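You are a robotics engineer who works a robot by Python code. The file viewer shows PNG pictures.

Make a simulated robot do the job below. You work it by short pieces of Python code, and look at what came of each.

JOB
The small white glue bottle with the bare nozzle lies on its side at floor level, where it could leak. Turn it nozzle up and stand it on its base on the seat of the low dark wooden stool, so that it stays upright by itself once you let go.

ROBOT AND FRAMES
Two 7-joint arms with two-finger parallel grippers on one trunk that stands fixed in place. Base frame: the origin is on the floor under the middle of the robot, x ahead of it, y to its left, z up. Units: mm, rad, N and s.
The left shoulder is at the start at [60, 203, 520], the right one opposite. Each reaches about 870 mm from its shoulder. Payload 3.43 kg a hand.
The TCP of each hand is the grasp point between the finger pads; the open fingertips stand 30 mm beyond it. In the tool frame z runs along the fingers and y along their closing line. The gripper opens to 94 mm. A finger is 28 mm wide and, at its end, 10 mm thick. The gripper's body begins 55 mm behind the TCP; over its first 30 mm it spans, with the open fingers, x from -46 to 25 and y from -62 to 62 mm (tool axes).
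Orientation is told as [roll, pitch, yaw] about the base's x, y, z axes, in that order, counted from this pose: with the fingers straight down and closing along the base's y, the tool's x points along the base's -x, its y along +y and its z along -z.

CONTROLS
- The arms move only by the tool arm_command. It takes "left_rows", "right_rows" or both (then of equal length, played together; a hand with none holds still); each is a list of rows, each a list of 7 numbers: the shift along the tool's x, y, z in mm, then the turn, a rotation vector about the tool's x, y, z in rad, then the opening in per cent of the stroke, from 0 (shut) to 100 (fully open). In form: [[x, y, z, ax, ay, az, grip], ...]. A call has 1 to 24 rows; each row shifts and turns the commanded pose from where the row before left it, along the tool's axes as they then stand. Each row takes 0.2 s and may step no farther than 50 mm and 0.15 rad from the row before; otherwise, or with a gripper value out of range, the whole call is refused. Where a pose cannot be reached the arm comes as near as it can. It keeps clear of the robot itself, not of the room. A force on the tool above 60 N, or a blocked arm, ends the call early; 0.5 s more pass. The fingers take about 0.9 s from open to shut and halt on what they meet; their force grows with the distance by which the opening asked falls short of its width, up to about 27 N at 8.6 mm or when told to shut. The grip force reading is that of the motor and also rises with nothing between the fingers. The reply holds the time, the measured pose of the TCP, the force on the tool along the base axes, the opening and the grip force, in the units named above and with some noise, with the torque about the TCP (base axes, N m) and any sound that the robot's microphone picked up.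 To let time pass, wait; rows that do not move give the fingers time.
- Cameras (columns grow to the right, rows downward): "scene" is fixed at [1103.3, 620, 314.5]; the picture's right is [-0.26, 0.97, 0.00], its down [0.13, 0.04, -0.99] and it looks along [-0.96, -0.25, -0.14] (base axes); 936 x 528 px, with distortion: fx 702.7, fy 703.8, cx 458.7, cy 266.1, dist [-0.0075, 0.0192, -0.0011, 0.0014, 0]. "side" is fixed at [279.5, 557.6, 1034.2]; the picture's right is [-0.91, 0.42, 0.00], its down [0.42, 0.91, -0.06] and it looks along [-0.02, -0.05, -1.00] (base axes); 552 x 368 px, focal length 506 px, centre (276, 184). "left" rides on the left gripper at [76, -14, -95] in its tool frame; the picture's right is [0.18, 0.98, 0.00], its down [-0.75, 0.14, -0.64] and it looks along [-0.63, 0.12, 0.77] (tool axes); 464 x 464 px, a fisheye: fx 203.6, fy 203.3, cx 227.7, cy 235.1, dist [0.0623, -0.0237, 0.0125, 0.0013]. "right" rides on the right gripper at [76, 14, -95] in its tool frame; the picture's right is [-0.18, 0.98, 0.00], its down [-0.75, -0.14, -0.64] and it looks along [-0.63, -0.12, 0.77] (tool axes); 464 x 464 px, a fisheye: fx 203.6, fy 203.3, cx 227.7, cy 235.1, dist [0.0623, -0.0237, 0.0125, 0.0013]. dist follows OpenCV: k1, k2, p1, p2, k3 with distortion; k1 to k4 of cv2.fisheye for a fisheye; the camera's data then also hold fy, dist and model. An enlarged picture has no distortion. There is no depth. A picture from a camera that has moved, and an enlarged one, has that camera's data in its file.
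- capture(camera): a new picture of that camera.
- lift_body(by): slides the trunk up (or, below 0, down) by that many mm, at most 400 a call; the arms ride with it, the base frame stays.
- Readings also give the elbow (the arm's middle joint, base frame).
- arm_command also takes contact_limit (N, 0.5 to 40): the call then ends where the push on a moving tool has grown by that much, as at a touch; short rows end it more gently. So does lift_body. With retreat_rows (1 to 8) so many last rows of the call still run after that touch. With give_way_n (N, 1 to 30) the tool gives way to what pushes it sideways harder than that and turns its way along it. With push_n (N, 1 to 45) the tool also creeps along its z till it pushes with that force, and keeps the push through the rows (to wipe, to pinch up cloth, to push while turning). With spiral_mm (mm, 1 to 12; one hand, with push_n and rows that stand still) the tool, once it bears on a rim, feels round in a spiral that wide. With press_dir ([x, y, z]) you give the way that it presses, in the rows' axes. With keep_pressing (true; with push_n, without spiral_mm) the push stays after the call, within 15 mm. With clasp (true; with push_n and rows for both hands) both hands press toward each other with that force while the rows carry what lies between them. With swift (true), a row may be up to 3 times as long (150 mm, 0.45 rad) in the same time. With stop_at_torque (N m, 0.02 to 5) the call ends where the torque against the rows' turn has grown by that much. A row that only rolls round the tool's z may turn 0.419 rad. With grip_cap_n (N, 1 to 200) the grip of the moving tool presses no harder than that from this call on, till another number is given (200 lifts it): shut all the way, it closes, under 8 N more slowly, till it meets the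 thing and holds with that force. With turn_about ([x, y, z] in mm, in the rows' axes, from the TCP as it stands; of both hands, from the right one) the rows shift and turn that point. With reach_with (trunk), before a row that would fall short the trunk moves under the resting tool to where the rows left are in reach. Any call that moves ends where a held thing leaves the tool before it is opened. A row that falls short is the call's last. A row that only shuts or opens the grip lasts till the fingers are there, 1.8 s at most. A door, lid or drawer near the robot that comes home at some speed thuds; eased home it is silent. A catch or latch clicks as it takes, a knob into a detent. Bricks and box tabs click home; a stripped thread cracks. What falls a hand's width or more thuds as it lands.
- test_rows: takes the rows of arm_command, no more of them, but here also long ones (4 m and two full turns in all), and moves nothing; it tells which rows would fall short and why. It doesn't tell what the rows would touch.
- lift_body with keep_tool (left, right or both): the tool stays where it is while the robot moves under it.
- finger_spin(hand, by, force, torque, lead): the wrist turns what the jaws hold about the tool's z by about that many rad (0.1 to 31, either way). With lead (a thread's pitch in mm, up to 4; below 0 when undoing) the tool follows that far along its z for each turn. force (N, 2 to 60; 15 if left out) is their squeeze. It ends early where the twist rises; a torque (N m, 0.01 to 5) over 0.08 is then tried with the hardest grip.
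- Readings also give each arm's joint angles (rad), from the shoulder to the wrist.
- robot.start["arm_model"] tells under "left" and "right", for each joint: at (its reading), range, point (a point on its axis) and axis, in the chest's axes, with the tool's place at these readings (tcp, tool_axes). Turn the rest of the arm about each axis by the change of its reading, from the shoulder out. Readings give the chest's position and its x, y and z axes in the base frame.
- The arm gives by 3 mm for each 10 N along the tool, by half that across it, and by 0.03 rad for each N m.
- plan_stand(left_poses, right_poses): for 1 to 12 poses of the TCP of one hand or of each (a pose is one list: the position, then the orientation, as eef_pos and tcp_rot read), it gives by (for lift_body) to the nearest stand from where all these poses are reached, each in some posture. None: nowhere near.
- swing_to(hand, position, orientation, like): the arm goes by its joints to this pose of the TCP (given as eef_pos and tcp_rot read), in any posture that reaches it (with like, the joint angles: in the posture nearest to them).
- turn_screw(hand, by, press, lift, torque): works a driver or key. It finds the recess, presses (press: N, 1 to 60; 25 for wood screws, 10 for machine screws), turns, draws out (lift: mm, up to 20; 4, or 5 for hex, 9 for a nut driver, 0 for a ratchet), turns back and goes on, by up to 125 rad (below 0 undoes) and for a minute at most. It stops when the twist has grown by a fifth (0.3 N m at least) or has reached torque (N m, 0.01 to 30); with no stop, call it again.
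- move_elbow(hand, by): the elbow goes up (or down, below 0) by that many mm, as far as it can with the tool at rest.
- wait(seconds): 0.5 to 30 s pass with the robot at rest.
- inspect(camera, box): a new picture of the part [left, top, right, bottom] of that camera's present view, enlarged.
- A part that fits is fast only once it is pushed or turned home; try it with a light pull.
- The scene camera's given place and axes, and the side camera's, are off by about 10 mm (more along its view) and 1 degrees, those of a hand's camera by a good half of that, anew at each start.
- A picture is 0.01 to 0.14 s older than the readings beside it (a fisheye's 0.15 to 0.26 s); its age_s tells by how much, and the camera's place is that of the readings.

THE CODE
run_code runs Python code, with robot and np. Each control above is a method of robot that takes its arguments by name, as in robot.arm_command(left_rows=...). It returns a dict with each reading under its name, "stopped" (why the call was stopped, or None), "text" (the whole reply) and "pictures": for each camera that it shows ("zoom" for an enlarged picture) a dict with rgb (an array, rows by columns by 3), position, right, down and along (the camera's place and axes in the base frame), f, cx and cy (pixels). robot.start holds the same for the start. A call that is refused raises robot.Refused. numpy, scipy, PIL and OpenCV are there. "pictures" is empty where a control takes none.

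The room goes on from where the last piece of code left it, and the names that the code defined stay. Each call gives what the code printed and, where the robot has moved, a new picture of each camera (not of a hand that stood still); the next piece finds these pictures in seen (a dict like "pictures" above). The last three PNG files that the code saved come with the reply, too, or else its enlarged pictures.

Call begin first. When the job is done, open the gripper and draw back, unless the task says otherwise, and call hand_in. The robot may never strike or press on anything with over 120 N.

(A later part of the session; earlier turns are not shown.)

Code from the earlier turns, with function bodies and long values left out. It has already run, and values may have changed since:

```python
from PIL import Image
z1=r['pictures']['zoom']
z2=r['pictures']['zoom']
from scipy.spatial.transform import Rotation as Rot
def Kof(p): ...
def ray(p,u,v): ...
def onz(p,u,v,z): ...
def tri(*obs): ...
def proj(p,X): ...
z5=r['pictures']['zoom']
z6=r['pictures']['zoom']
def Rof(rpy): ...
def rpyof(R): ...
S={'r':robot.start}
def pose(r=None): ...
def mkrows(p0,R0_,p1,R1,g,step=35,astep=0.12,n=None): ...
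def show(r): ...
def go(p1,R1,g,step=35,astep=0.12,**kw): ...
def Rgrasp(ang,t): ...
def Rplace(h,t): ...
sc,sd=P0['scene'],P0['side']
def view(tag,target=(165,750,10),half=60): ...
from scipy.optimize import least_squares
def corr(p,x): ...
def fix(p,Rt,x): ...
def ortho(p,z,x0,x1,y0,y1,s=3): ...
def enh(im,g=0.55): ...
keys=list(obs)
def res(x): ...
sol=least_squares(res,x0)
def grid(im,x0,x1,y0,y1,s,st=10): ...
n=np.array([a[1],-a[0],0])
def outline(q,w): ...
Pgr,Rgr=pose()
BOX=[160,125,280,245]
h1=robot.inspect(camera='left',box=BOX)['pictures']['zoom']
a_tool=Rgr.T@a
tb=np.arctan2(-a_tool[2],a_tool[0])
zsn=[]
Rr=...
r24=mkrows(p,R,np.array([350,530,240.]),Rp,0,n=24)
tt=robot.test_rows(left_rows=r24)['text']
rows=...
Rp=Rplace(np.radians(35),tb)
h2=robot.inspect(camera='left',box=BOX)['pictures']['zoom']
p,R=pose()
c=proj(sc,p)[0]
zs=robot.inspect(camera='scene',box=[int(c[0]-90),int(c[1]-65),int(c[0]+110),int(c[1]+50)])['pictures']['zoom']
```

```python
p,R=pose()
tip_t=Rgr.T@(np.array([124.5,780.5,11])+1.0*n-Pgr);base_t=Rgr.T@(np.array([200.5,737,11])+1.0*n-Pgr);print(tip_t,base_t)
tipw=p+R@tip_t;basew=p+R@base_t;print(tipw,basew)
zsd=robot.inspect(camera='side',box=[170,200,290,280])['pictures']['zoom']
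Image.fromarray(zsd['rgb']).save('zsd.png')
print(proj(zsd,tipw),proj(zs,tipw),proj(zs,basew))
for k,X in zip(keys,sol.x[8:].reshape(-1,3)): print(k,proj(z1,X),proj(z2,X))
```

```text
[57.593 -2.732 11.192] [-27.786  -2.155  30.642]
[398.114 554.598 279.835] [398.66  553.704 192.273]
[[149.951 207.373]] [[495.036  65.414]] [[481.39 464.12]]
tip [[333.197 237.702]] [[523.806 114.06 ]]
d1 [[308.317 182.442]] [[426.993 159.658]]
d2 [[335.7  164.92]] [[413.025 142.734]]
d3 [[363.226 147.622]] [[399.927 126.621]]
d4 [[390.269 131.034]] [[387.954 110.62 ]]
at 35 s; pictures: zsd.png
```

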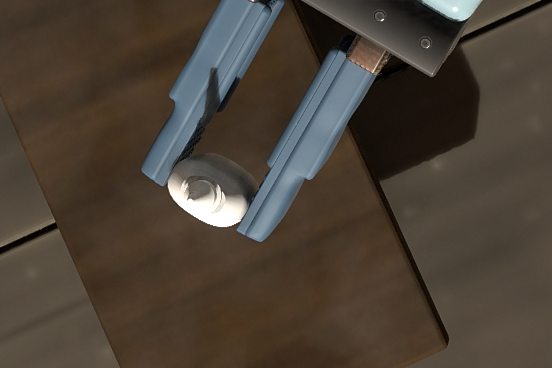

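```python
D=sol.x[8:].reshape(-1,3)
I3=np.eye(3)
tipw2=p+R@(tip_t*[1,0,1]);basew2=p+R@(base_t*[1,0,1])
ko_side=[(z1,(365,237),[124.5,780.5,11]),(z1,(172,221),[200.5,737,11]),(z1,(347,180),D[1]),(z1,(375,163),D[2]),(z1,(402,146),D[3]),(z1,(430,130),D[4]),(zsd,(190,196),tipw2)]
ko_sc=[(z2,(492,169),[124.5,780.5,11]),(z2,(350,250),[200.5,737,11]),(zs,(423,76),tipw2),(zs,(416,484),basew2)]
cor=[((87,87),(50,186)),((196,38),(162,95)),((308,285),(846,137)),((196,336),(857,245))]
def res2(x):
    r=[];c1,c2=x[:6],x[6:12];zt=x[12];C=x[13:].reshape(4,2)
    def e(q,uv,X,c,s=1.0):
        o,d=ray(fix(q,I3,c),*uv);w=np.array(X)-o;return list((w-d*(w@d))/s)
    for q,uv,X in ko_side: r+=e(q,uv,X,c1,1.5)
    for q,uv,X in ko_sc: r+=e(q,uv,X,c2,1.5)
    for (u1,u2),c in zip(cor,C): r+=e(z5,u1,[*c,zt],c1,1.5)+e(z6,u2,[*c,zt],c2,1.5)
    for c in(c1,c2): r+=list(c[:3]/12)+list(c[3:]/0.017)
    return np.array(r)
s2=least_squares(res2,np.r_[np.zeros(12),90,469,360,345,360,342,648,465,648]);print(s2.x[:6],s2.x[6:12],s2.x[12],s2.x[13:].reshape(4,2),np.abs(s2.fun).max())
cs=s2.x[6:12]
print('legs',onz(fix(z6,I3,cs),220,446,0),onz(fix(z6,I3,cs),672,491,0))
o1,d1=ray(fix(zs,I3,cs),423,76);o2,d2=ray(fix(zs,I3,cs),416,484)
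nn=np.cross(d1,d2);nn/=np.linalg.norm(nn);print('lean seen from scene, deg',np.degrees(np.arcsin(nn[2])))
```

```text
[ 1.241 -0.538 10.949 -0.006 -0.016  0.005] [-19.4     2.136  -7.858  -0.007   0.013  -0.013] 97.95134187224257 [[481.226 371.283]
 [358.406 371.603]
 [357.215 648.745]
 [481.245 648.643]] 1.687669436649723
legs [468.827 429.577  -0.   ] [464.814 591.098   0.   ]
lean seen from scene, deg 0.14121191522089294
at 35 s; pictures: none, as the robot has not moved
```

```python
hd=np.array([np.cos(np.radians(35)),np.sin(np.radians(35)),0])
Pp=np.array([411,535,132.])-24*hd;print(Pp)
go(Pp+[0,0,40],Rp,0,step=12)
go(Pp+[0,0,12],Rp,0,step=6,contact_limit=3)
S['r']=robot.wait(seconds=0.5);show(S['r'])
p,R=pose();print(R@a_tool)
SB=[440,270,640,420]
zs=robot.inspect(camera='scene',box=SB)['pictures']['zoom']
```

```text
[391.34  521.234 132.   ]
stop None pos [388.9, 523.5, 174.1] rot [-0.005, 1.349, -2.539] F [0.2, -0.1, 0.2] w 27.9 gf 7.6 q [0.468, 1.323, -0.606, 2.08, -0.002, -1.768, -2.843] elb [353.2, 382.0, 512.5]
stop None pos [392.0, 519.0, 143.8] rot [-0.005, 1.346, -2.533] F [0.0, 0.5, -0.9] w 27.9 gf 7.6 q [0.363, 1.491, -0.709, 2.0, 0.157, -1.74, -2.681] elb [375.0, 335.1, 468.9]
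stop None pos [392.1, 519.0, 143.4] rot [-0.005, 1.346, -2.531] F [-0.1, 0.2, 0.3] w 27.9 gf 7.1 q [0.365, 1.491, -0.707, 1.998, 0.157, -1.74, -2.683] elb [375.0, 335.1, 468.9]
[ 0.002 -0.001  1.   ]
at 39 s; pictures: scene, left, side, 097_zoom.png
```

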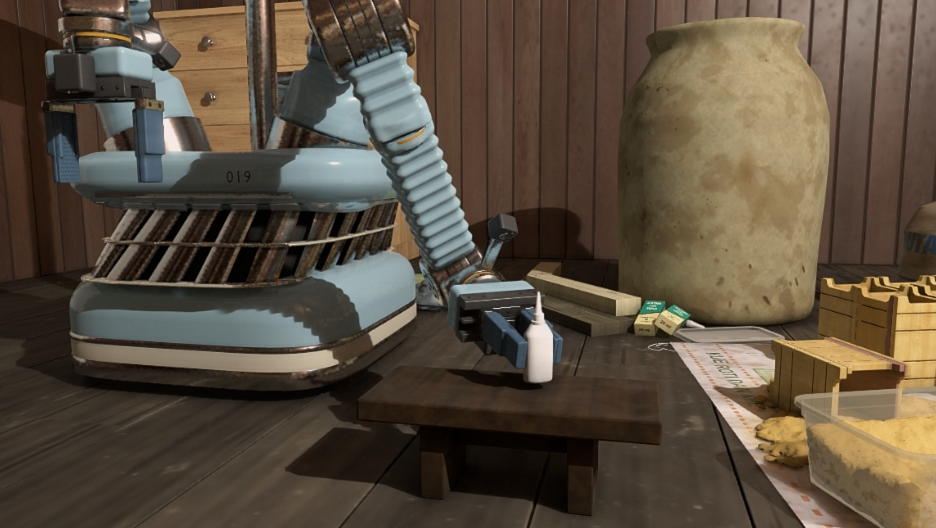

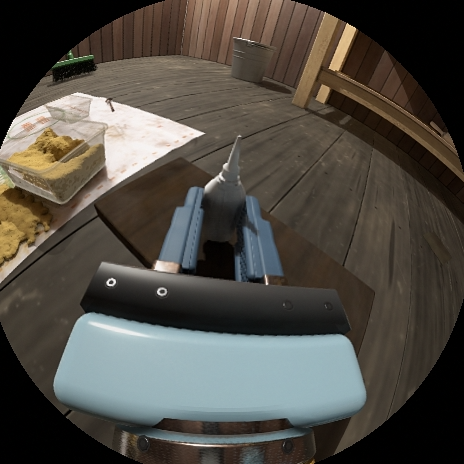

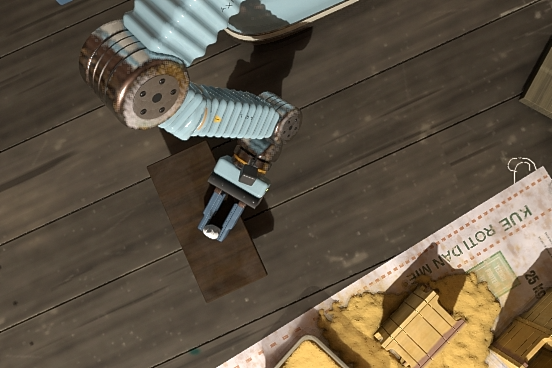

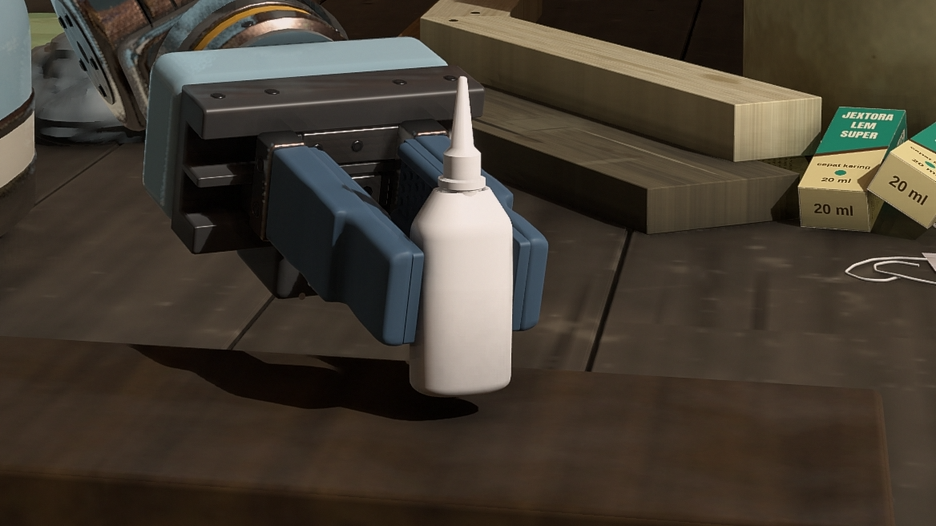

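```python
p,R=pose()
d=R.T@np.array([0,0,-1.0])
r=robot.arm_command(left_rows=[[*d,0,0,0,0]]*16,contact_limit=2);S['r']=r;show(r)
S['r']=robot.wait(seconds=0.7);show(S['r']);print(S['r']['left_wrist_torque'])
p,R=pose();print(R@a_tool)
zs=robot.inspect(camera='scene',box=[460,290,620,410])['pictures']['zoom']
h3=robot.inspect(camera='left',box=BOX)['pictures']['zoom']
Image.fromarray(enh(zs['rgb'],0.7)).save('zs.png')
Image.fromarray(np.hstack([enh(h2['rgb'],0.7),enh(h3['rgb'],0.7)])).save('zh.png')
```

```text
stop stopped in row 11 (left hand): the force on the tool changed by as much as was asked; the commanded pose now lies on the row's line, as far along as the tool got pos [391.6, 519.6, 134.2] rot [-0.004, 1.348, -2.529] F [0.3, 0.6, -0.6] w 27.9 gf 7.4 q [0.339, 1.555, -0.74, 1.96, 0.211, -1.724, -2.628] elb [376.8, 327.2, 455.2]
stop None pos [391.6, 519.6, 134.3] rot [-0.004, 1.348, -2.529] F [-1.0, 0.2, 0.3] w 27.9 gf 7.3 q [0.339, 1.555, -0.74, 1.962, 0.211, -1.724, -2.628] elb [376.8, 327.2, 455.2]
[0.0, -0.01, 0.05]
[-0.    -0.002  1.   ]
at 42 s; pictures: scene, left, side, zs.png, zh.png
```

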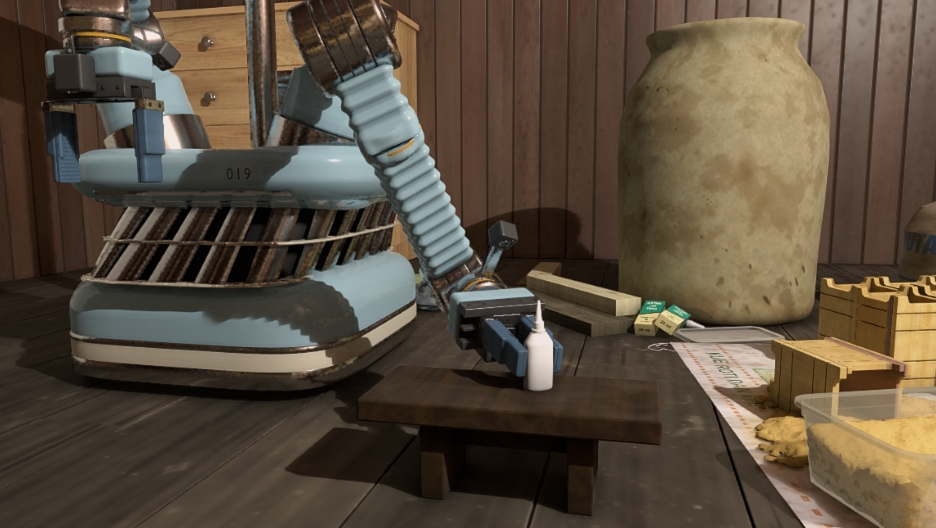

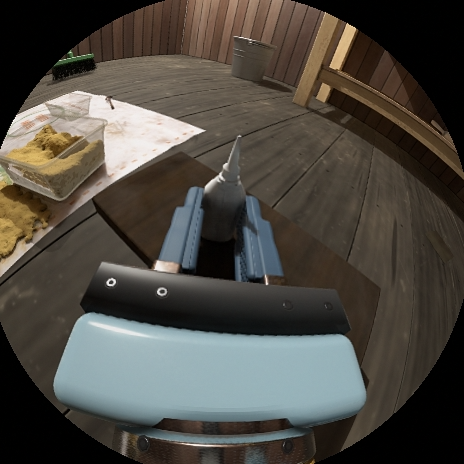

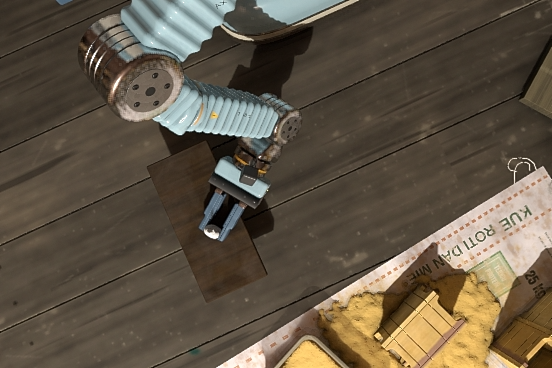

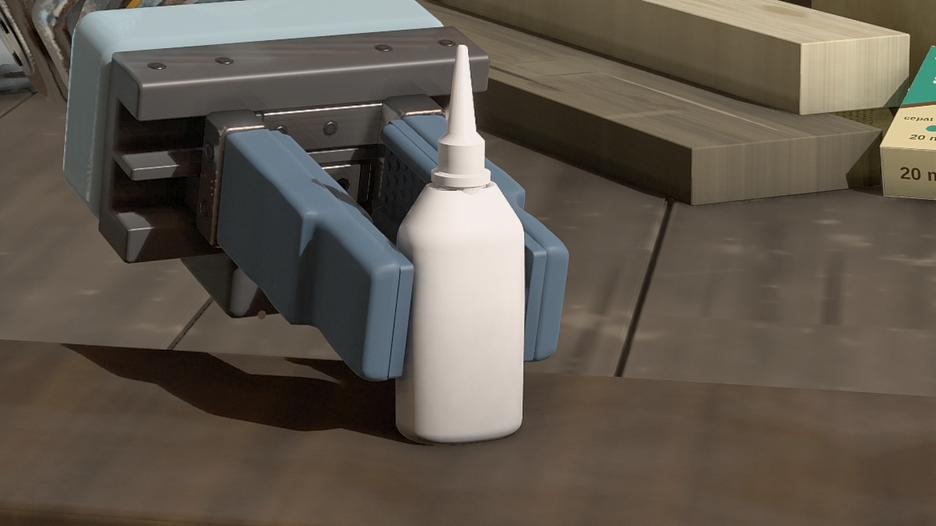

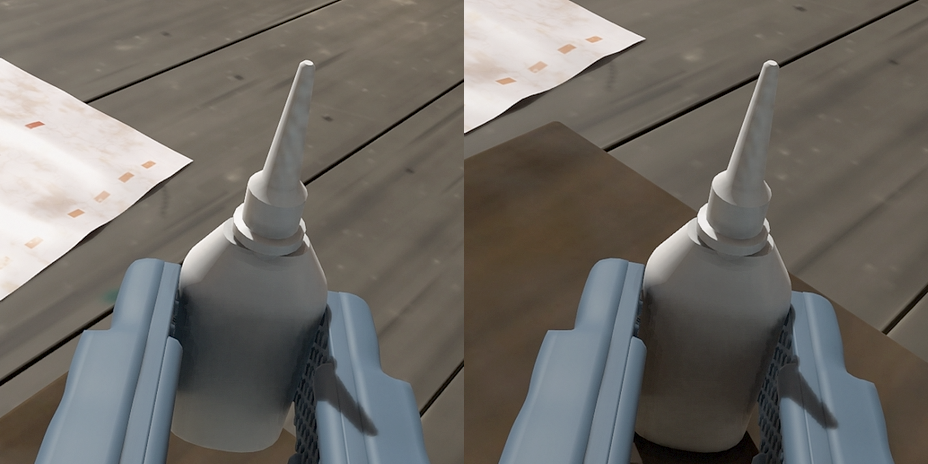

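```python
p,R=pose()
d=R.T@np.array([0,0,-0.25])
r=robot.arm_command(left_rows=[[*d,0,0,0,0]]*2);S['r']=r;show(r)
S['r']=robot.wait(seconds=1.0);show(S['r']);print(S['r']['left_wrist_torque'])
zs=robot.inspect(camera='scene',box=[490,340,590,405])['pictures']['zoom']
Image.fromarray(enh(zs['rgb'],0.7)).save('zs.png')
p,R=pose()
rows=[[0,0,0,0,0,0,60]]+mkrows(p,R,p-50*hd+[0,0,12],R,60,n=5)+mkrows(p-50*hd+[0,0,12],R,p-70*hd+[0,0,130],R,60,n=6)
print(robot.test_rows(left_rows=rows)['text'])
```

```text
stop None pos [391.7, 519.7, 134.2] rot [-0.004, 1.348, -2.53] F [0.2, -1.0, 1.7] w 27.9 gf 7.6 q [0.339, 1.555, -0.74, 1.96, 0.211, -1.724, -2.628] elb [376.8, 327.2, 455.2]
stop None pos [391.7, 519.7, 134.1] rot [-0.002, 1.349, -2.529] F [-0.8, 0.0, 2.7] w 27.9 gf 7.2 q [0.34, 1.557, -0.74, 1.958, 0.211, -1.726, -2.628] elb [375.0, 325.7, 451.4]
[0.02, -0.03, 0.02]
every row is in reach
at 44 s; pictures: scene, side, zs.png
```

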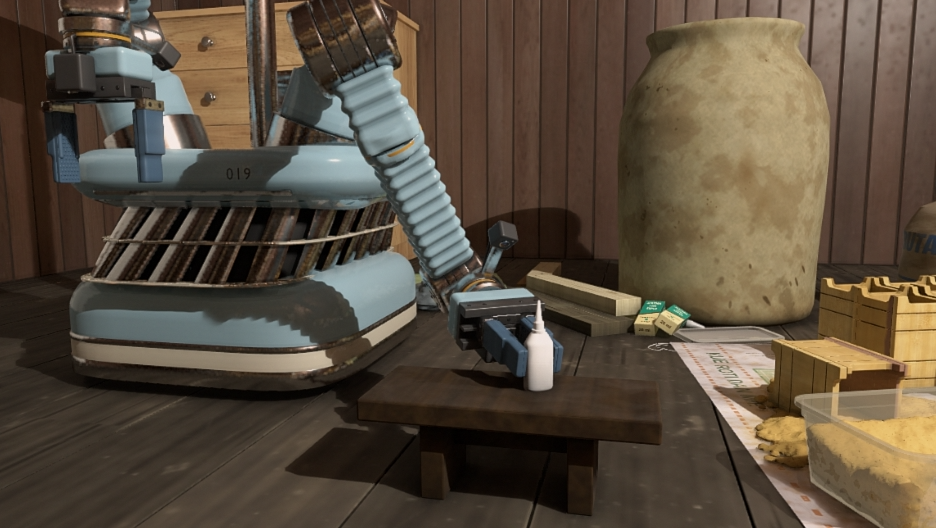

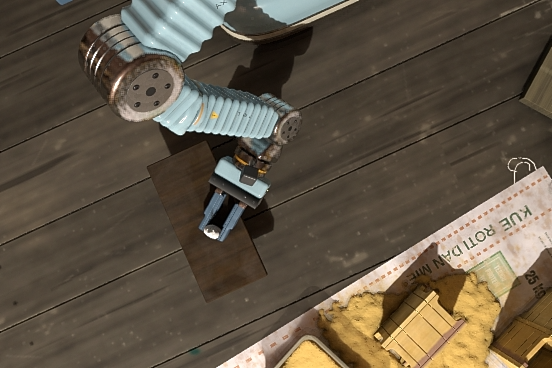

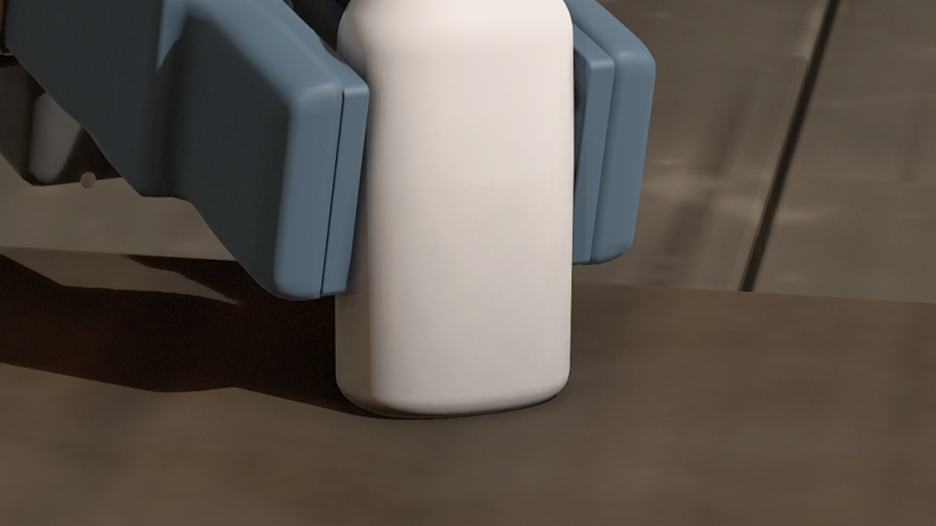

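```python
r=robot.arm_command(left_rows=[[0,0,0,0,0,0,g] for g in (34,34,40,48,60,75)]);S['r']=r;show(r)
S['r']=robot.wait(seconds=1.0);show(S['r'])
zs=robot.inspect(camera='scene',box=[460,290,620,410])['pictures']['zoom']
```

```text
stop None pos [391.6, 520.0, 134.9] rot [0.007, 1.345, -2.522] F [0.0, 0.5, -0.3] w 71.2 gf 0.0 q [0.34, 1.555, -0.742, 1.958, 0.208, -1.719, -2.627] elb [374.7, 323.5, 454.8]
stop None pos [391.6, 520.0, 134.9] rot [0.007, 1.345, -2.522] F [0.2, -0.4, -0.1] w 71.2 gf 0.0 q [0.34, 1.555, -0.742, 1.958, 0.208, -1.719, -2.627] elb [374.7, 323.5, 454.8]
at 47 s; pictures: scene, left, side, 111_zoom.png
```

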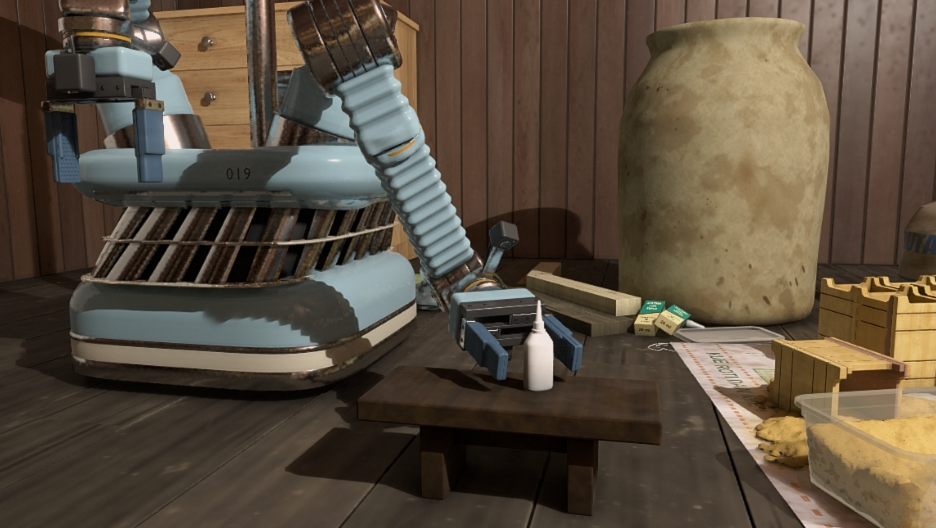

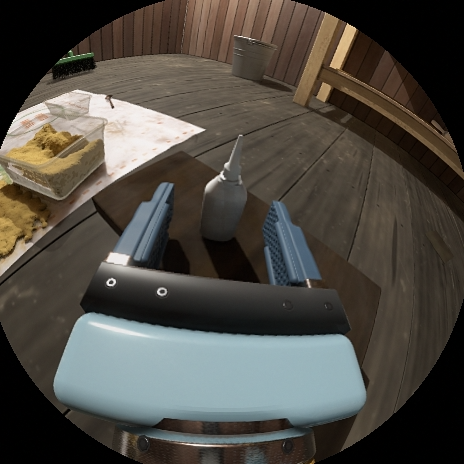

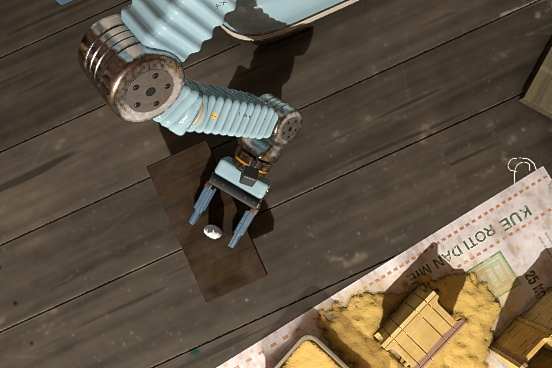

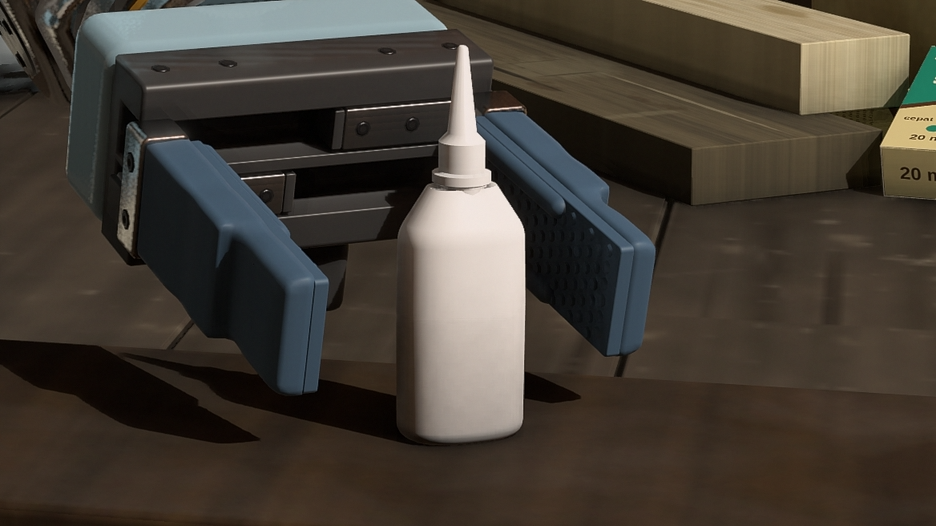

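```python
p,R=pose()
p1=p-40*hd+[0,0,25];p2=p-65*hd+[0,0,150]
rows=mkrows(p,R,p1,R,75,n=6)+mkrows(p1,R,p2,R,100,n=8)
tt=robot.test_rows(left_rows=rows)['text'];print(tt)
if 'every row' in tt:
    r=robot.arm_command(left_rows=rows[:6]);S['r']=r;show(r)
    if not r['stopped']:
        r=robot.arm_command(left_rows=rows[6:]);S['r']=r;show(r)
S['r']=robot.wait(seconds=5);print(S['r']['text'])
zs=robot.inspect(camera='scene',box=[340,280,690,528])['pictures']['zoom']
zs2=robot.inspect(camera='scene',box=[620,260,936,528])['pictures']['zoom']
zs3=robot.inspect(camera='side',box=[120,120,552,368])['pictures']['zoom']
```

```text
every row is in reach
stop None pos [359.6, 497.4, 159.5] rot [0.006, 1.343, -2.521] F [-0.2, 0.0, 0.8] w 71.2 gf 0.0 q [0.241, 1.614, -0.808, 2.124, 0.305, -1.826, -2.48] elb [386.1, 288.7, 445.7]
stop None pos [338.6, 481.9, 283.8] rot [0.008, 1.341, -2.519] F [0.2, -0.2, -0.3] w 93.9 gf 0.0 q [0.082, 1.398, -0.97, 2.508, 0.182, -1.929, -2.382] elb [397.4, 272.5, 540.7]
clock: 56.1
left_eef_pos: [338.7, 481.9, 283.4]
left_tcp_rot: [0.006, 1.341, -2.519]
left_ft_force: [-0.7, -0.1, 0.0]
left_mean force: [0.0, 0.02, 0.09]
left_wrist_torque: [-0.04, 0.01, -0.01]
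left_grip_width: 93.9
left_grip_force: 0.1
left_joint angles: [0.084, 1.4, -0.97, 2.506, 0.183, -1.93, -2.384]
left_elbow: [397.4, 272.5, 540.7]
right_eef_pos: [444.4, 77.6, 334.4]
right_tcp_rot: [-0.003, 0.0, 0.0]
right_ft_force: [-0.4, 1.0, 0.7]
right_mean force: [0.04, 0.08, 0.03]
right_wrist_torque: [-0.03, 0.01, 0.02]
right_grip_width: 93.9
right_grip_force: 0.0
right_joint angles: [-0.866, 0.927, -0.335, 1.77, -0.024, 0.684, 0.651]
right_elbow: [260.3, -60.8, 764.4]
trunk travel left (down, up): [-77.0, 173.0]
chest position: [1.4, 0.8, 520.6]
chest axes: [[1.0, 0.0, -0.0024], [0.0, 1.0, -0.0014], [0.0024, 0.0014, 1.0]]
at 56 s; pictures: scene, left, side, 117_zoom.png, 118_zoom.png, 119_zoom.png
```

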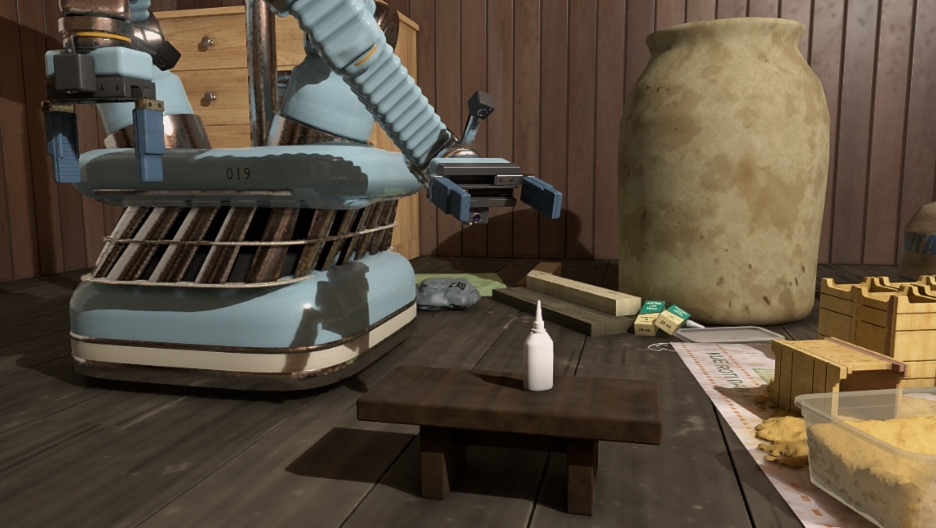

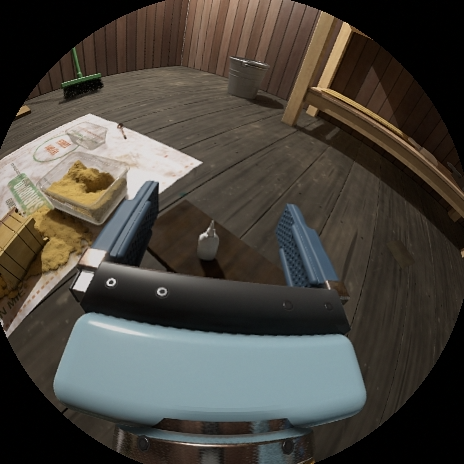

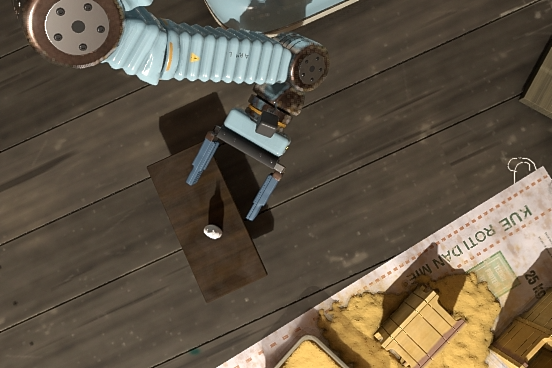

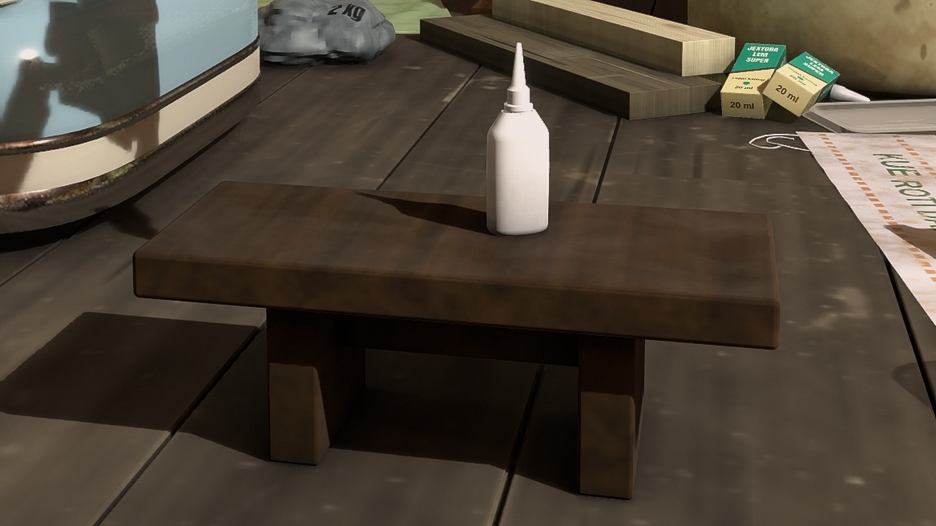

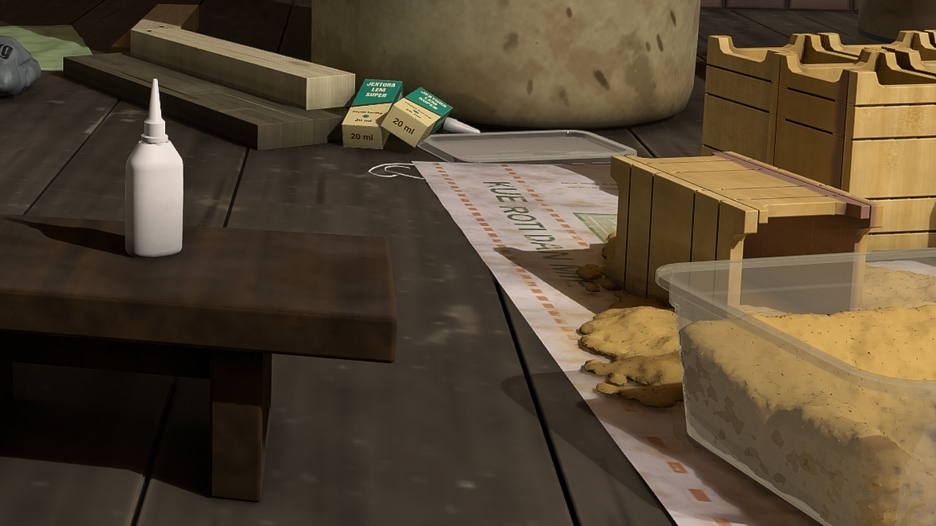

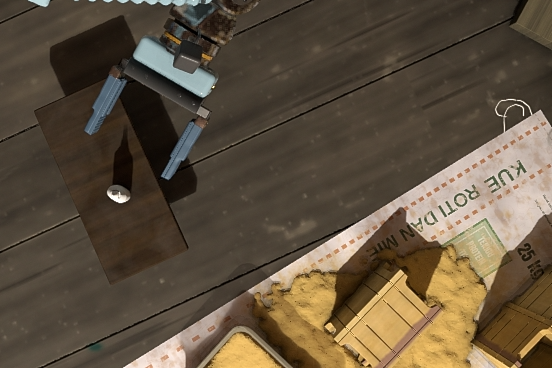

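Request:
hand_in()

```text
Handed in.
```

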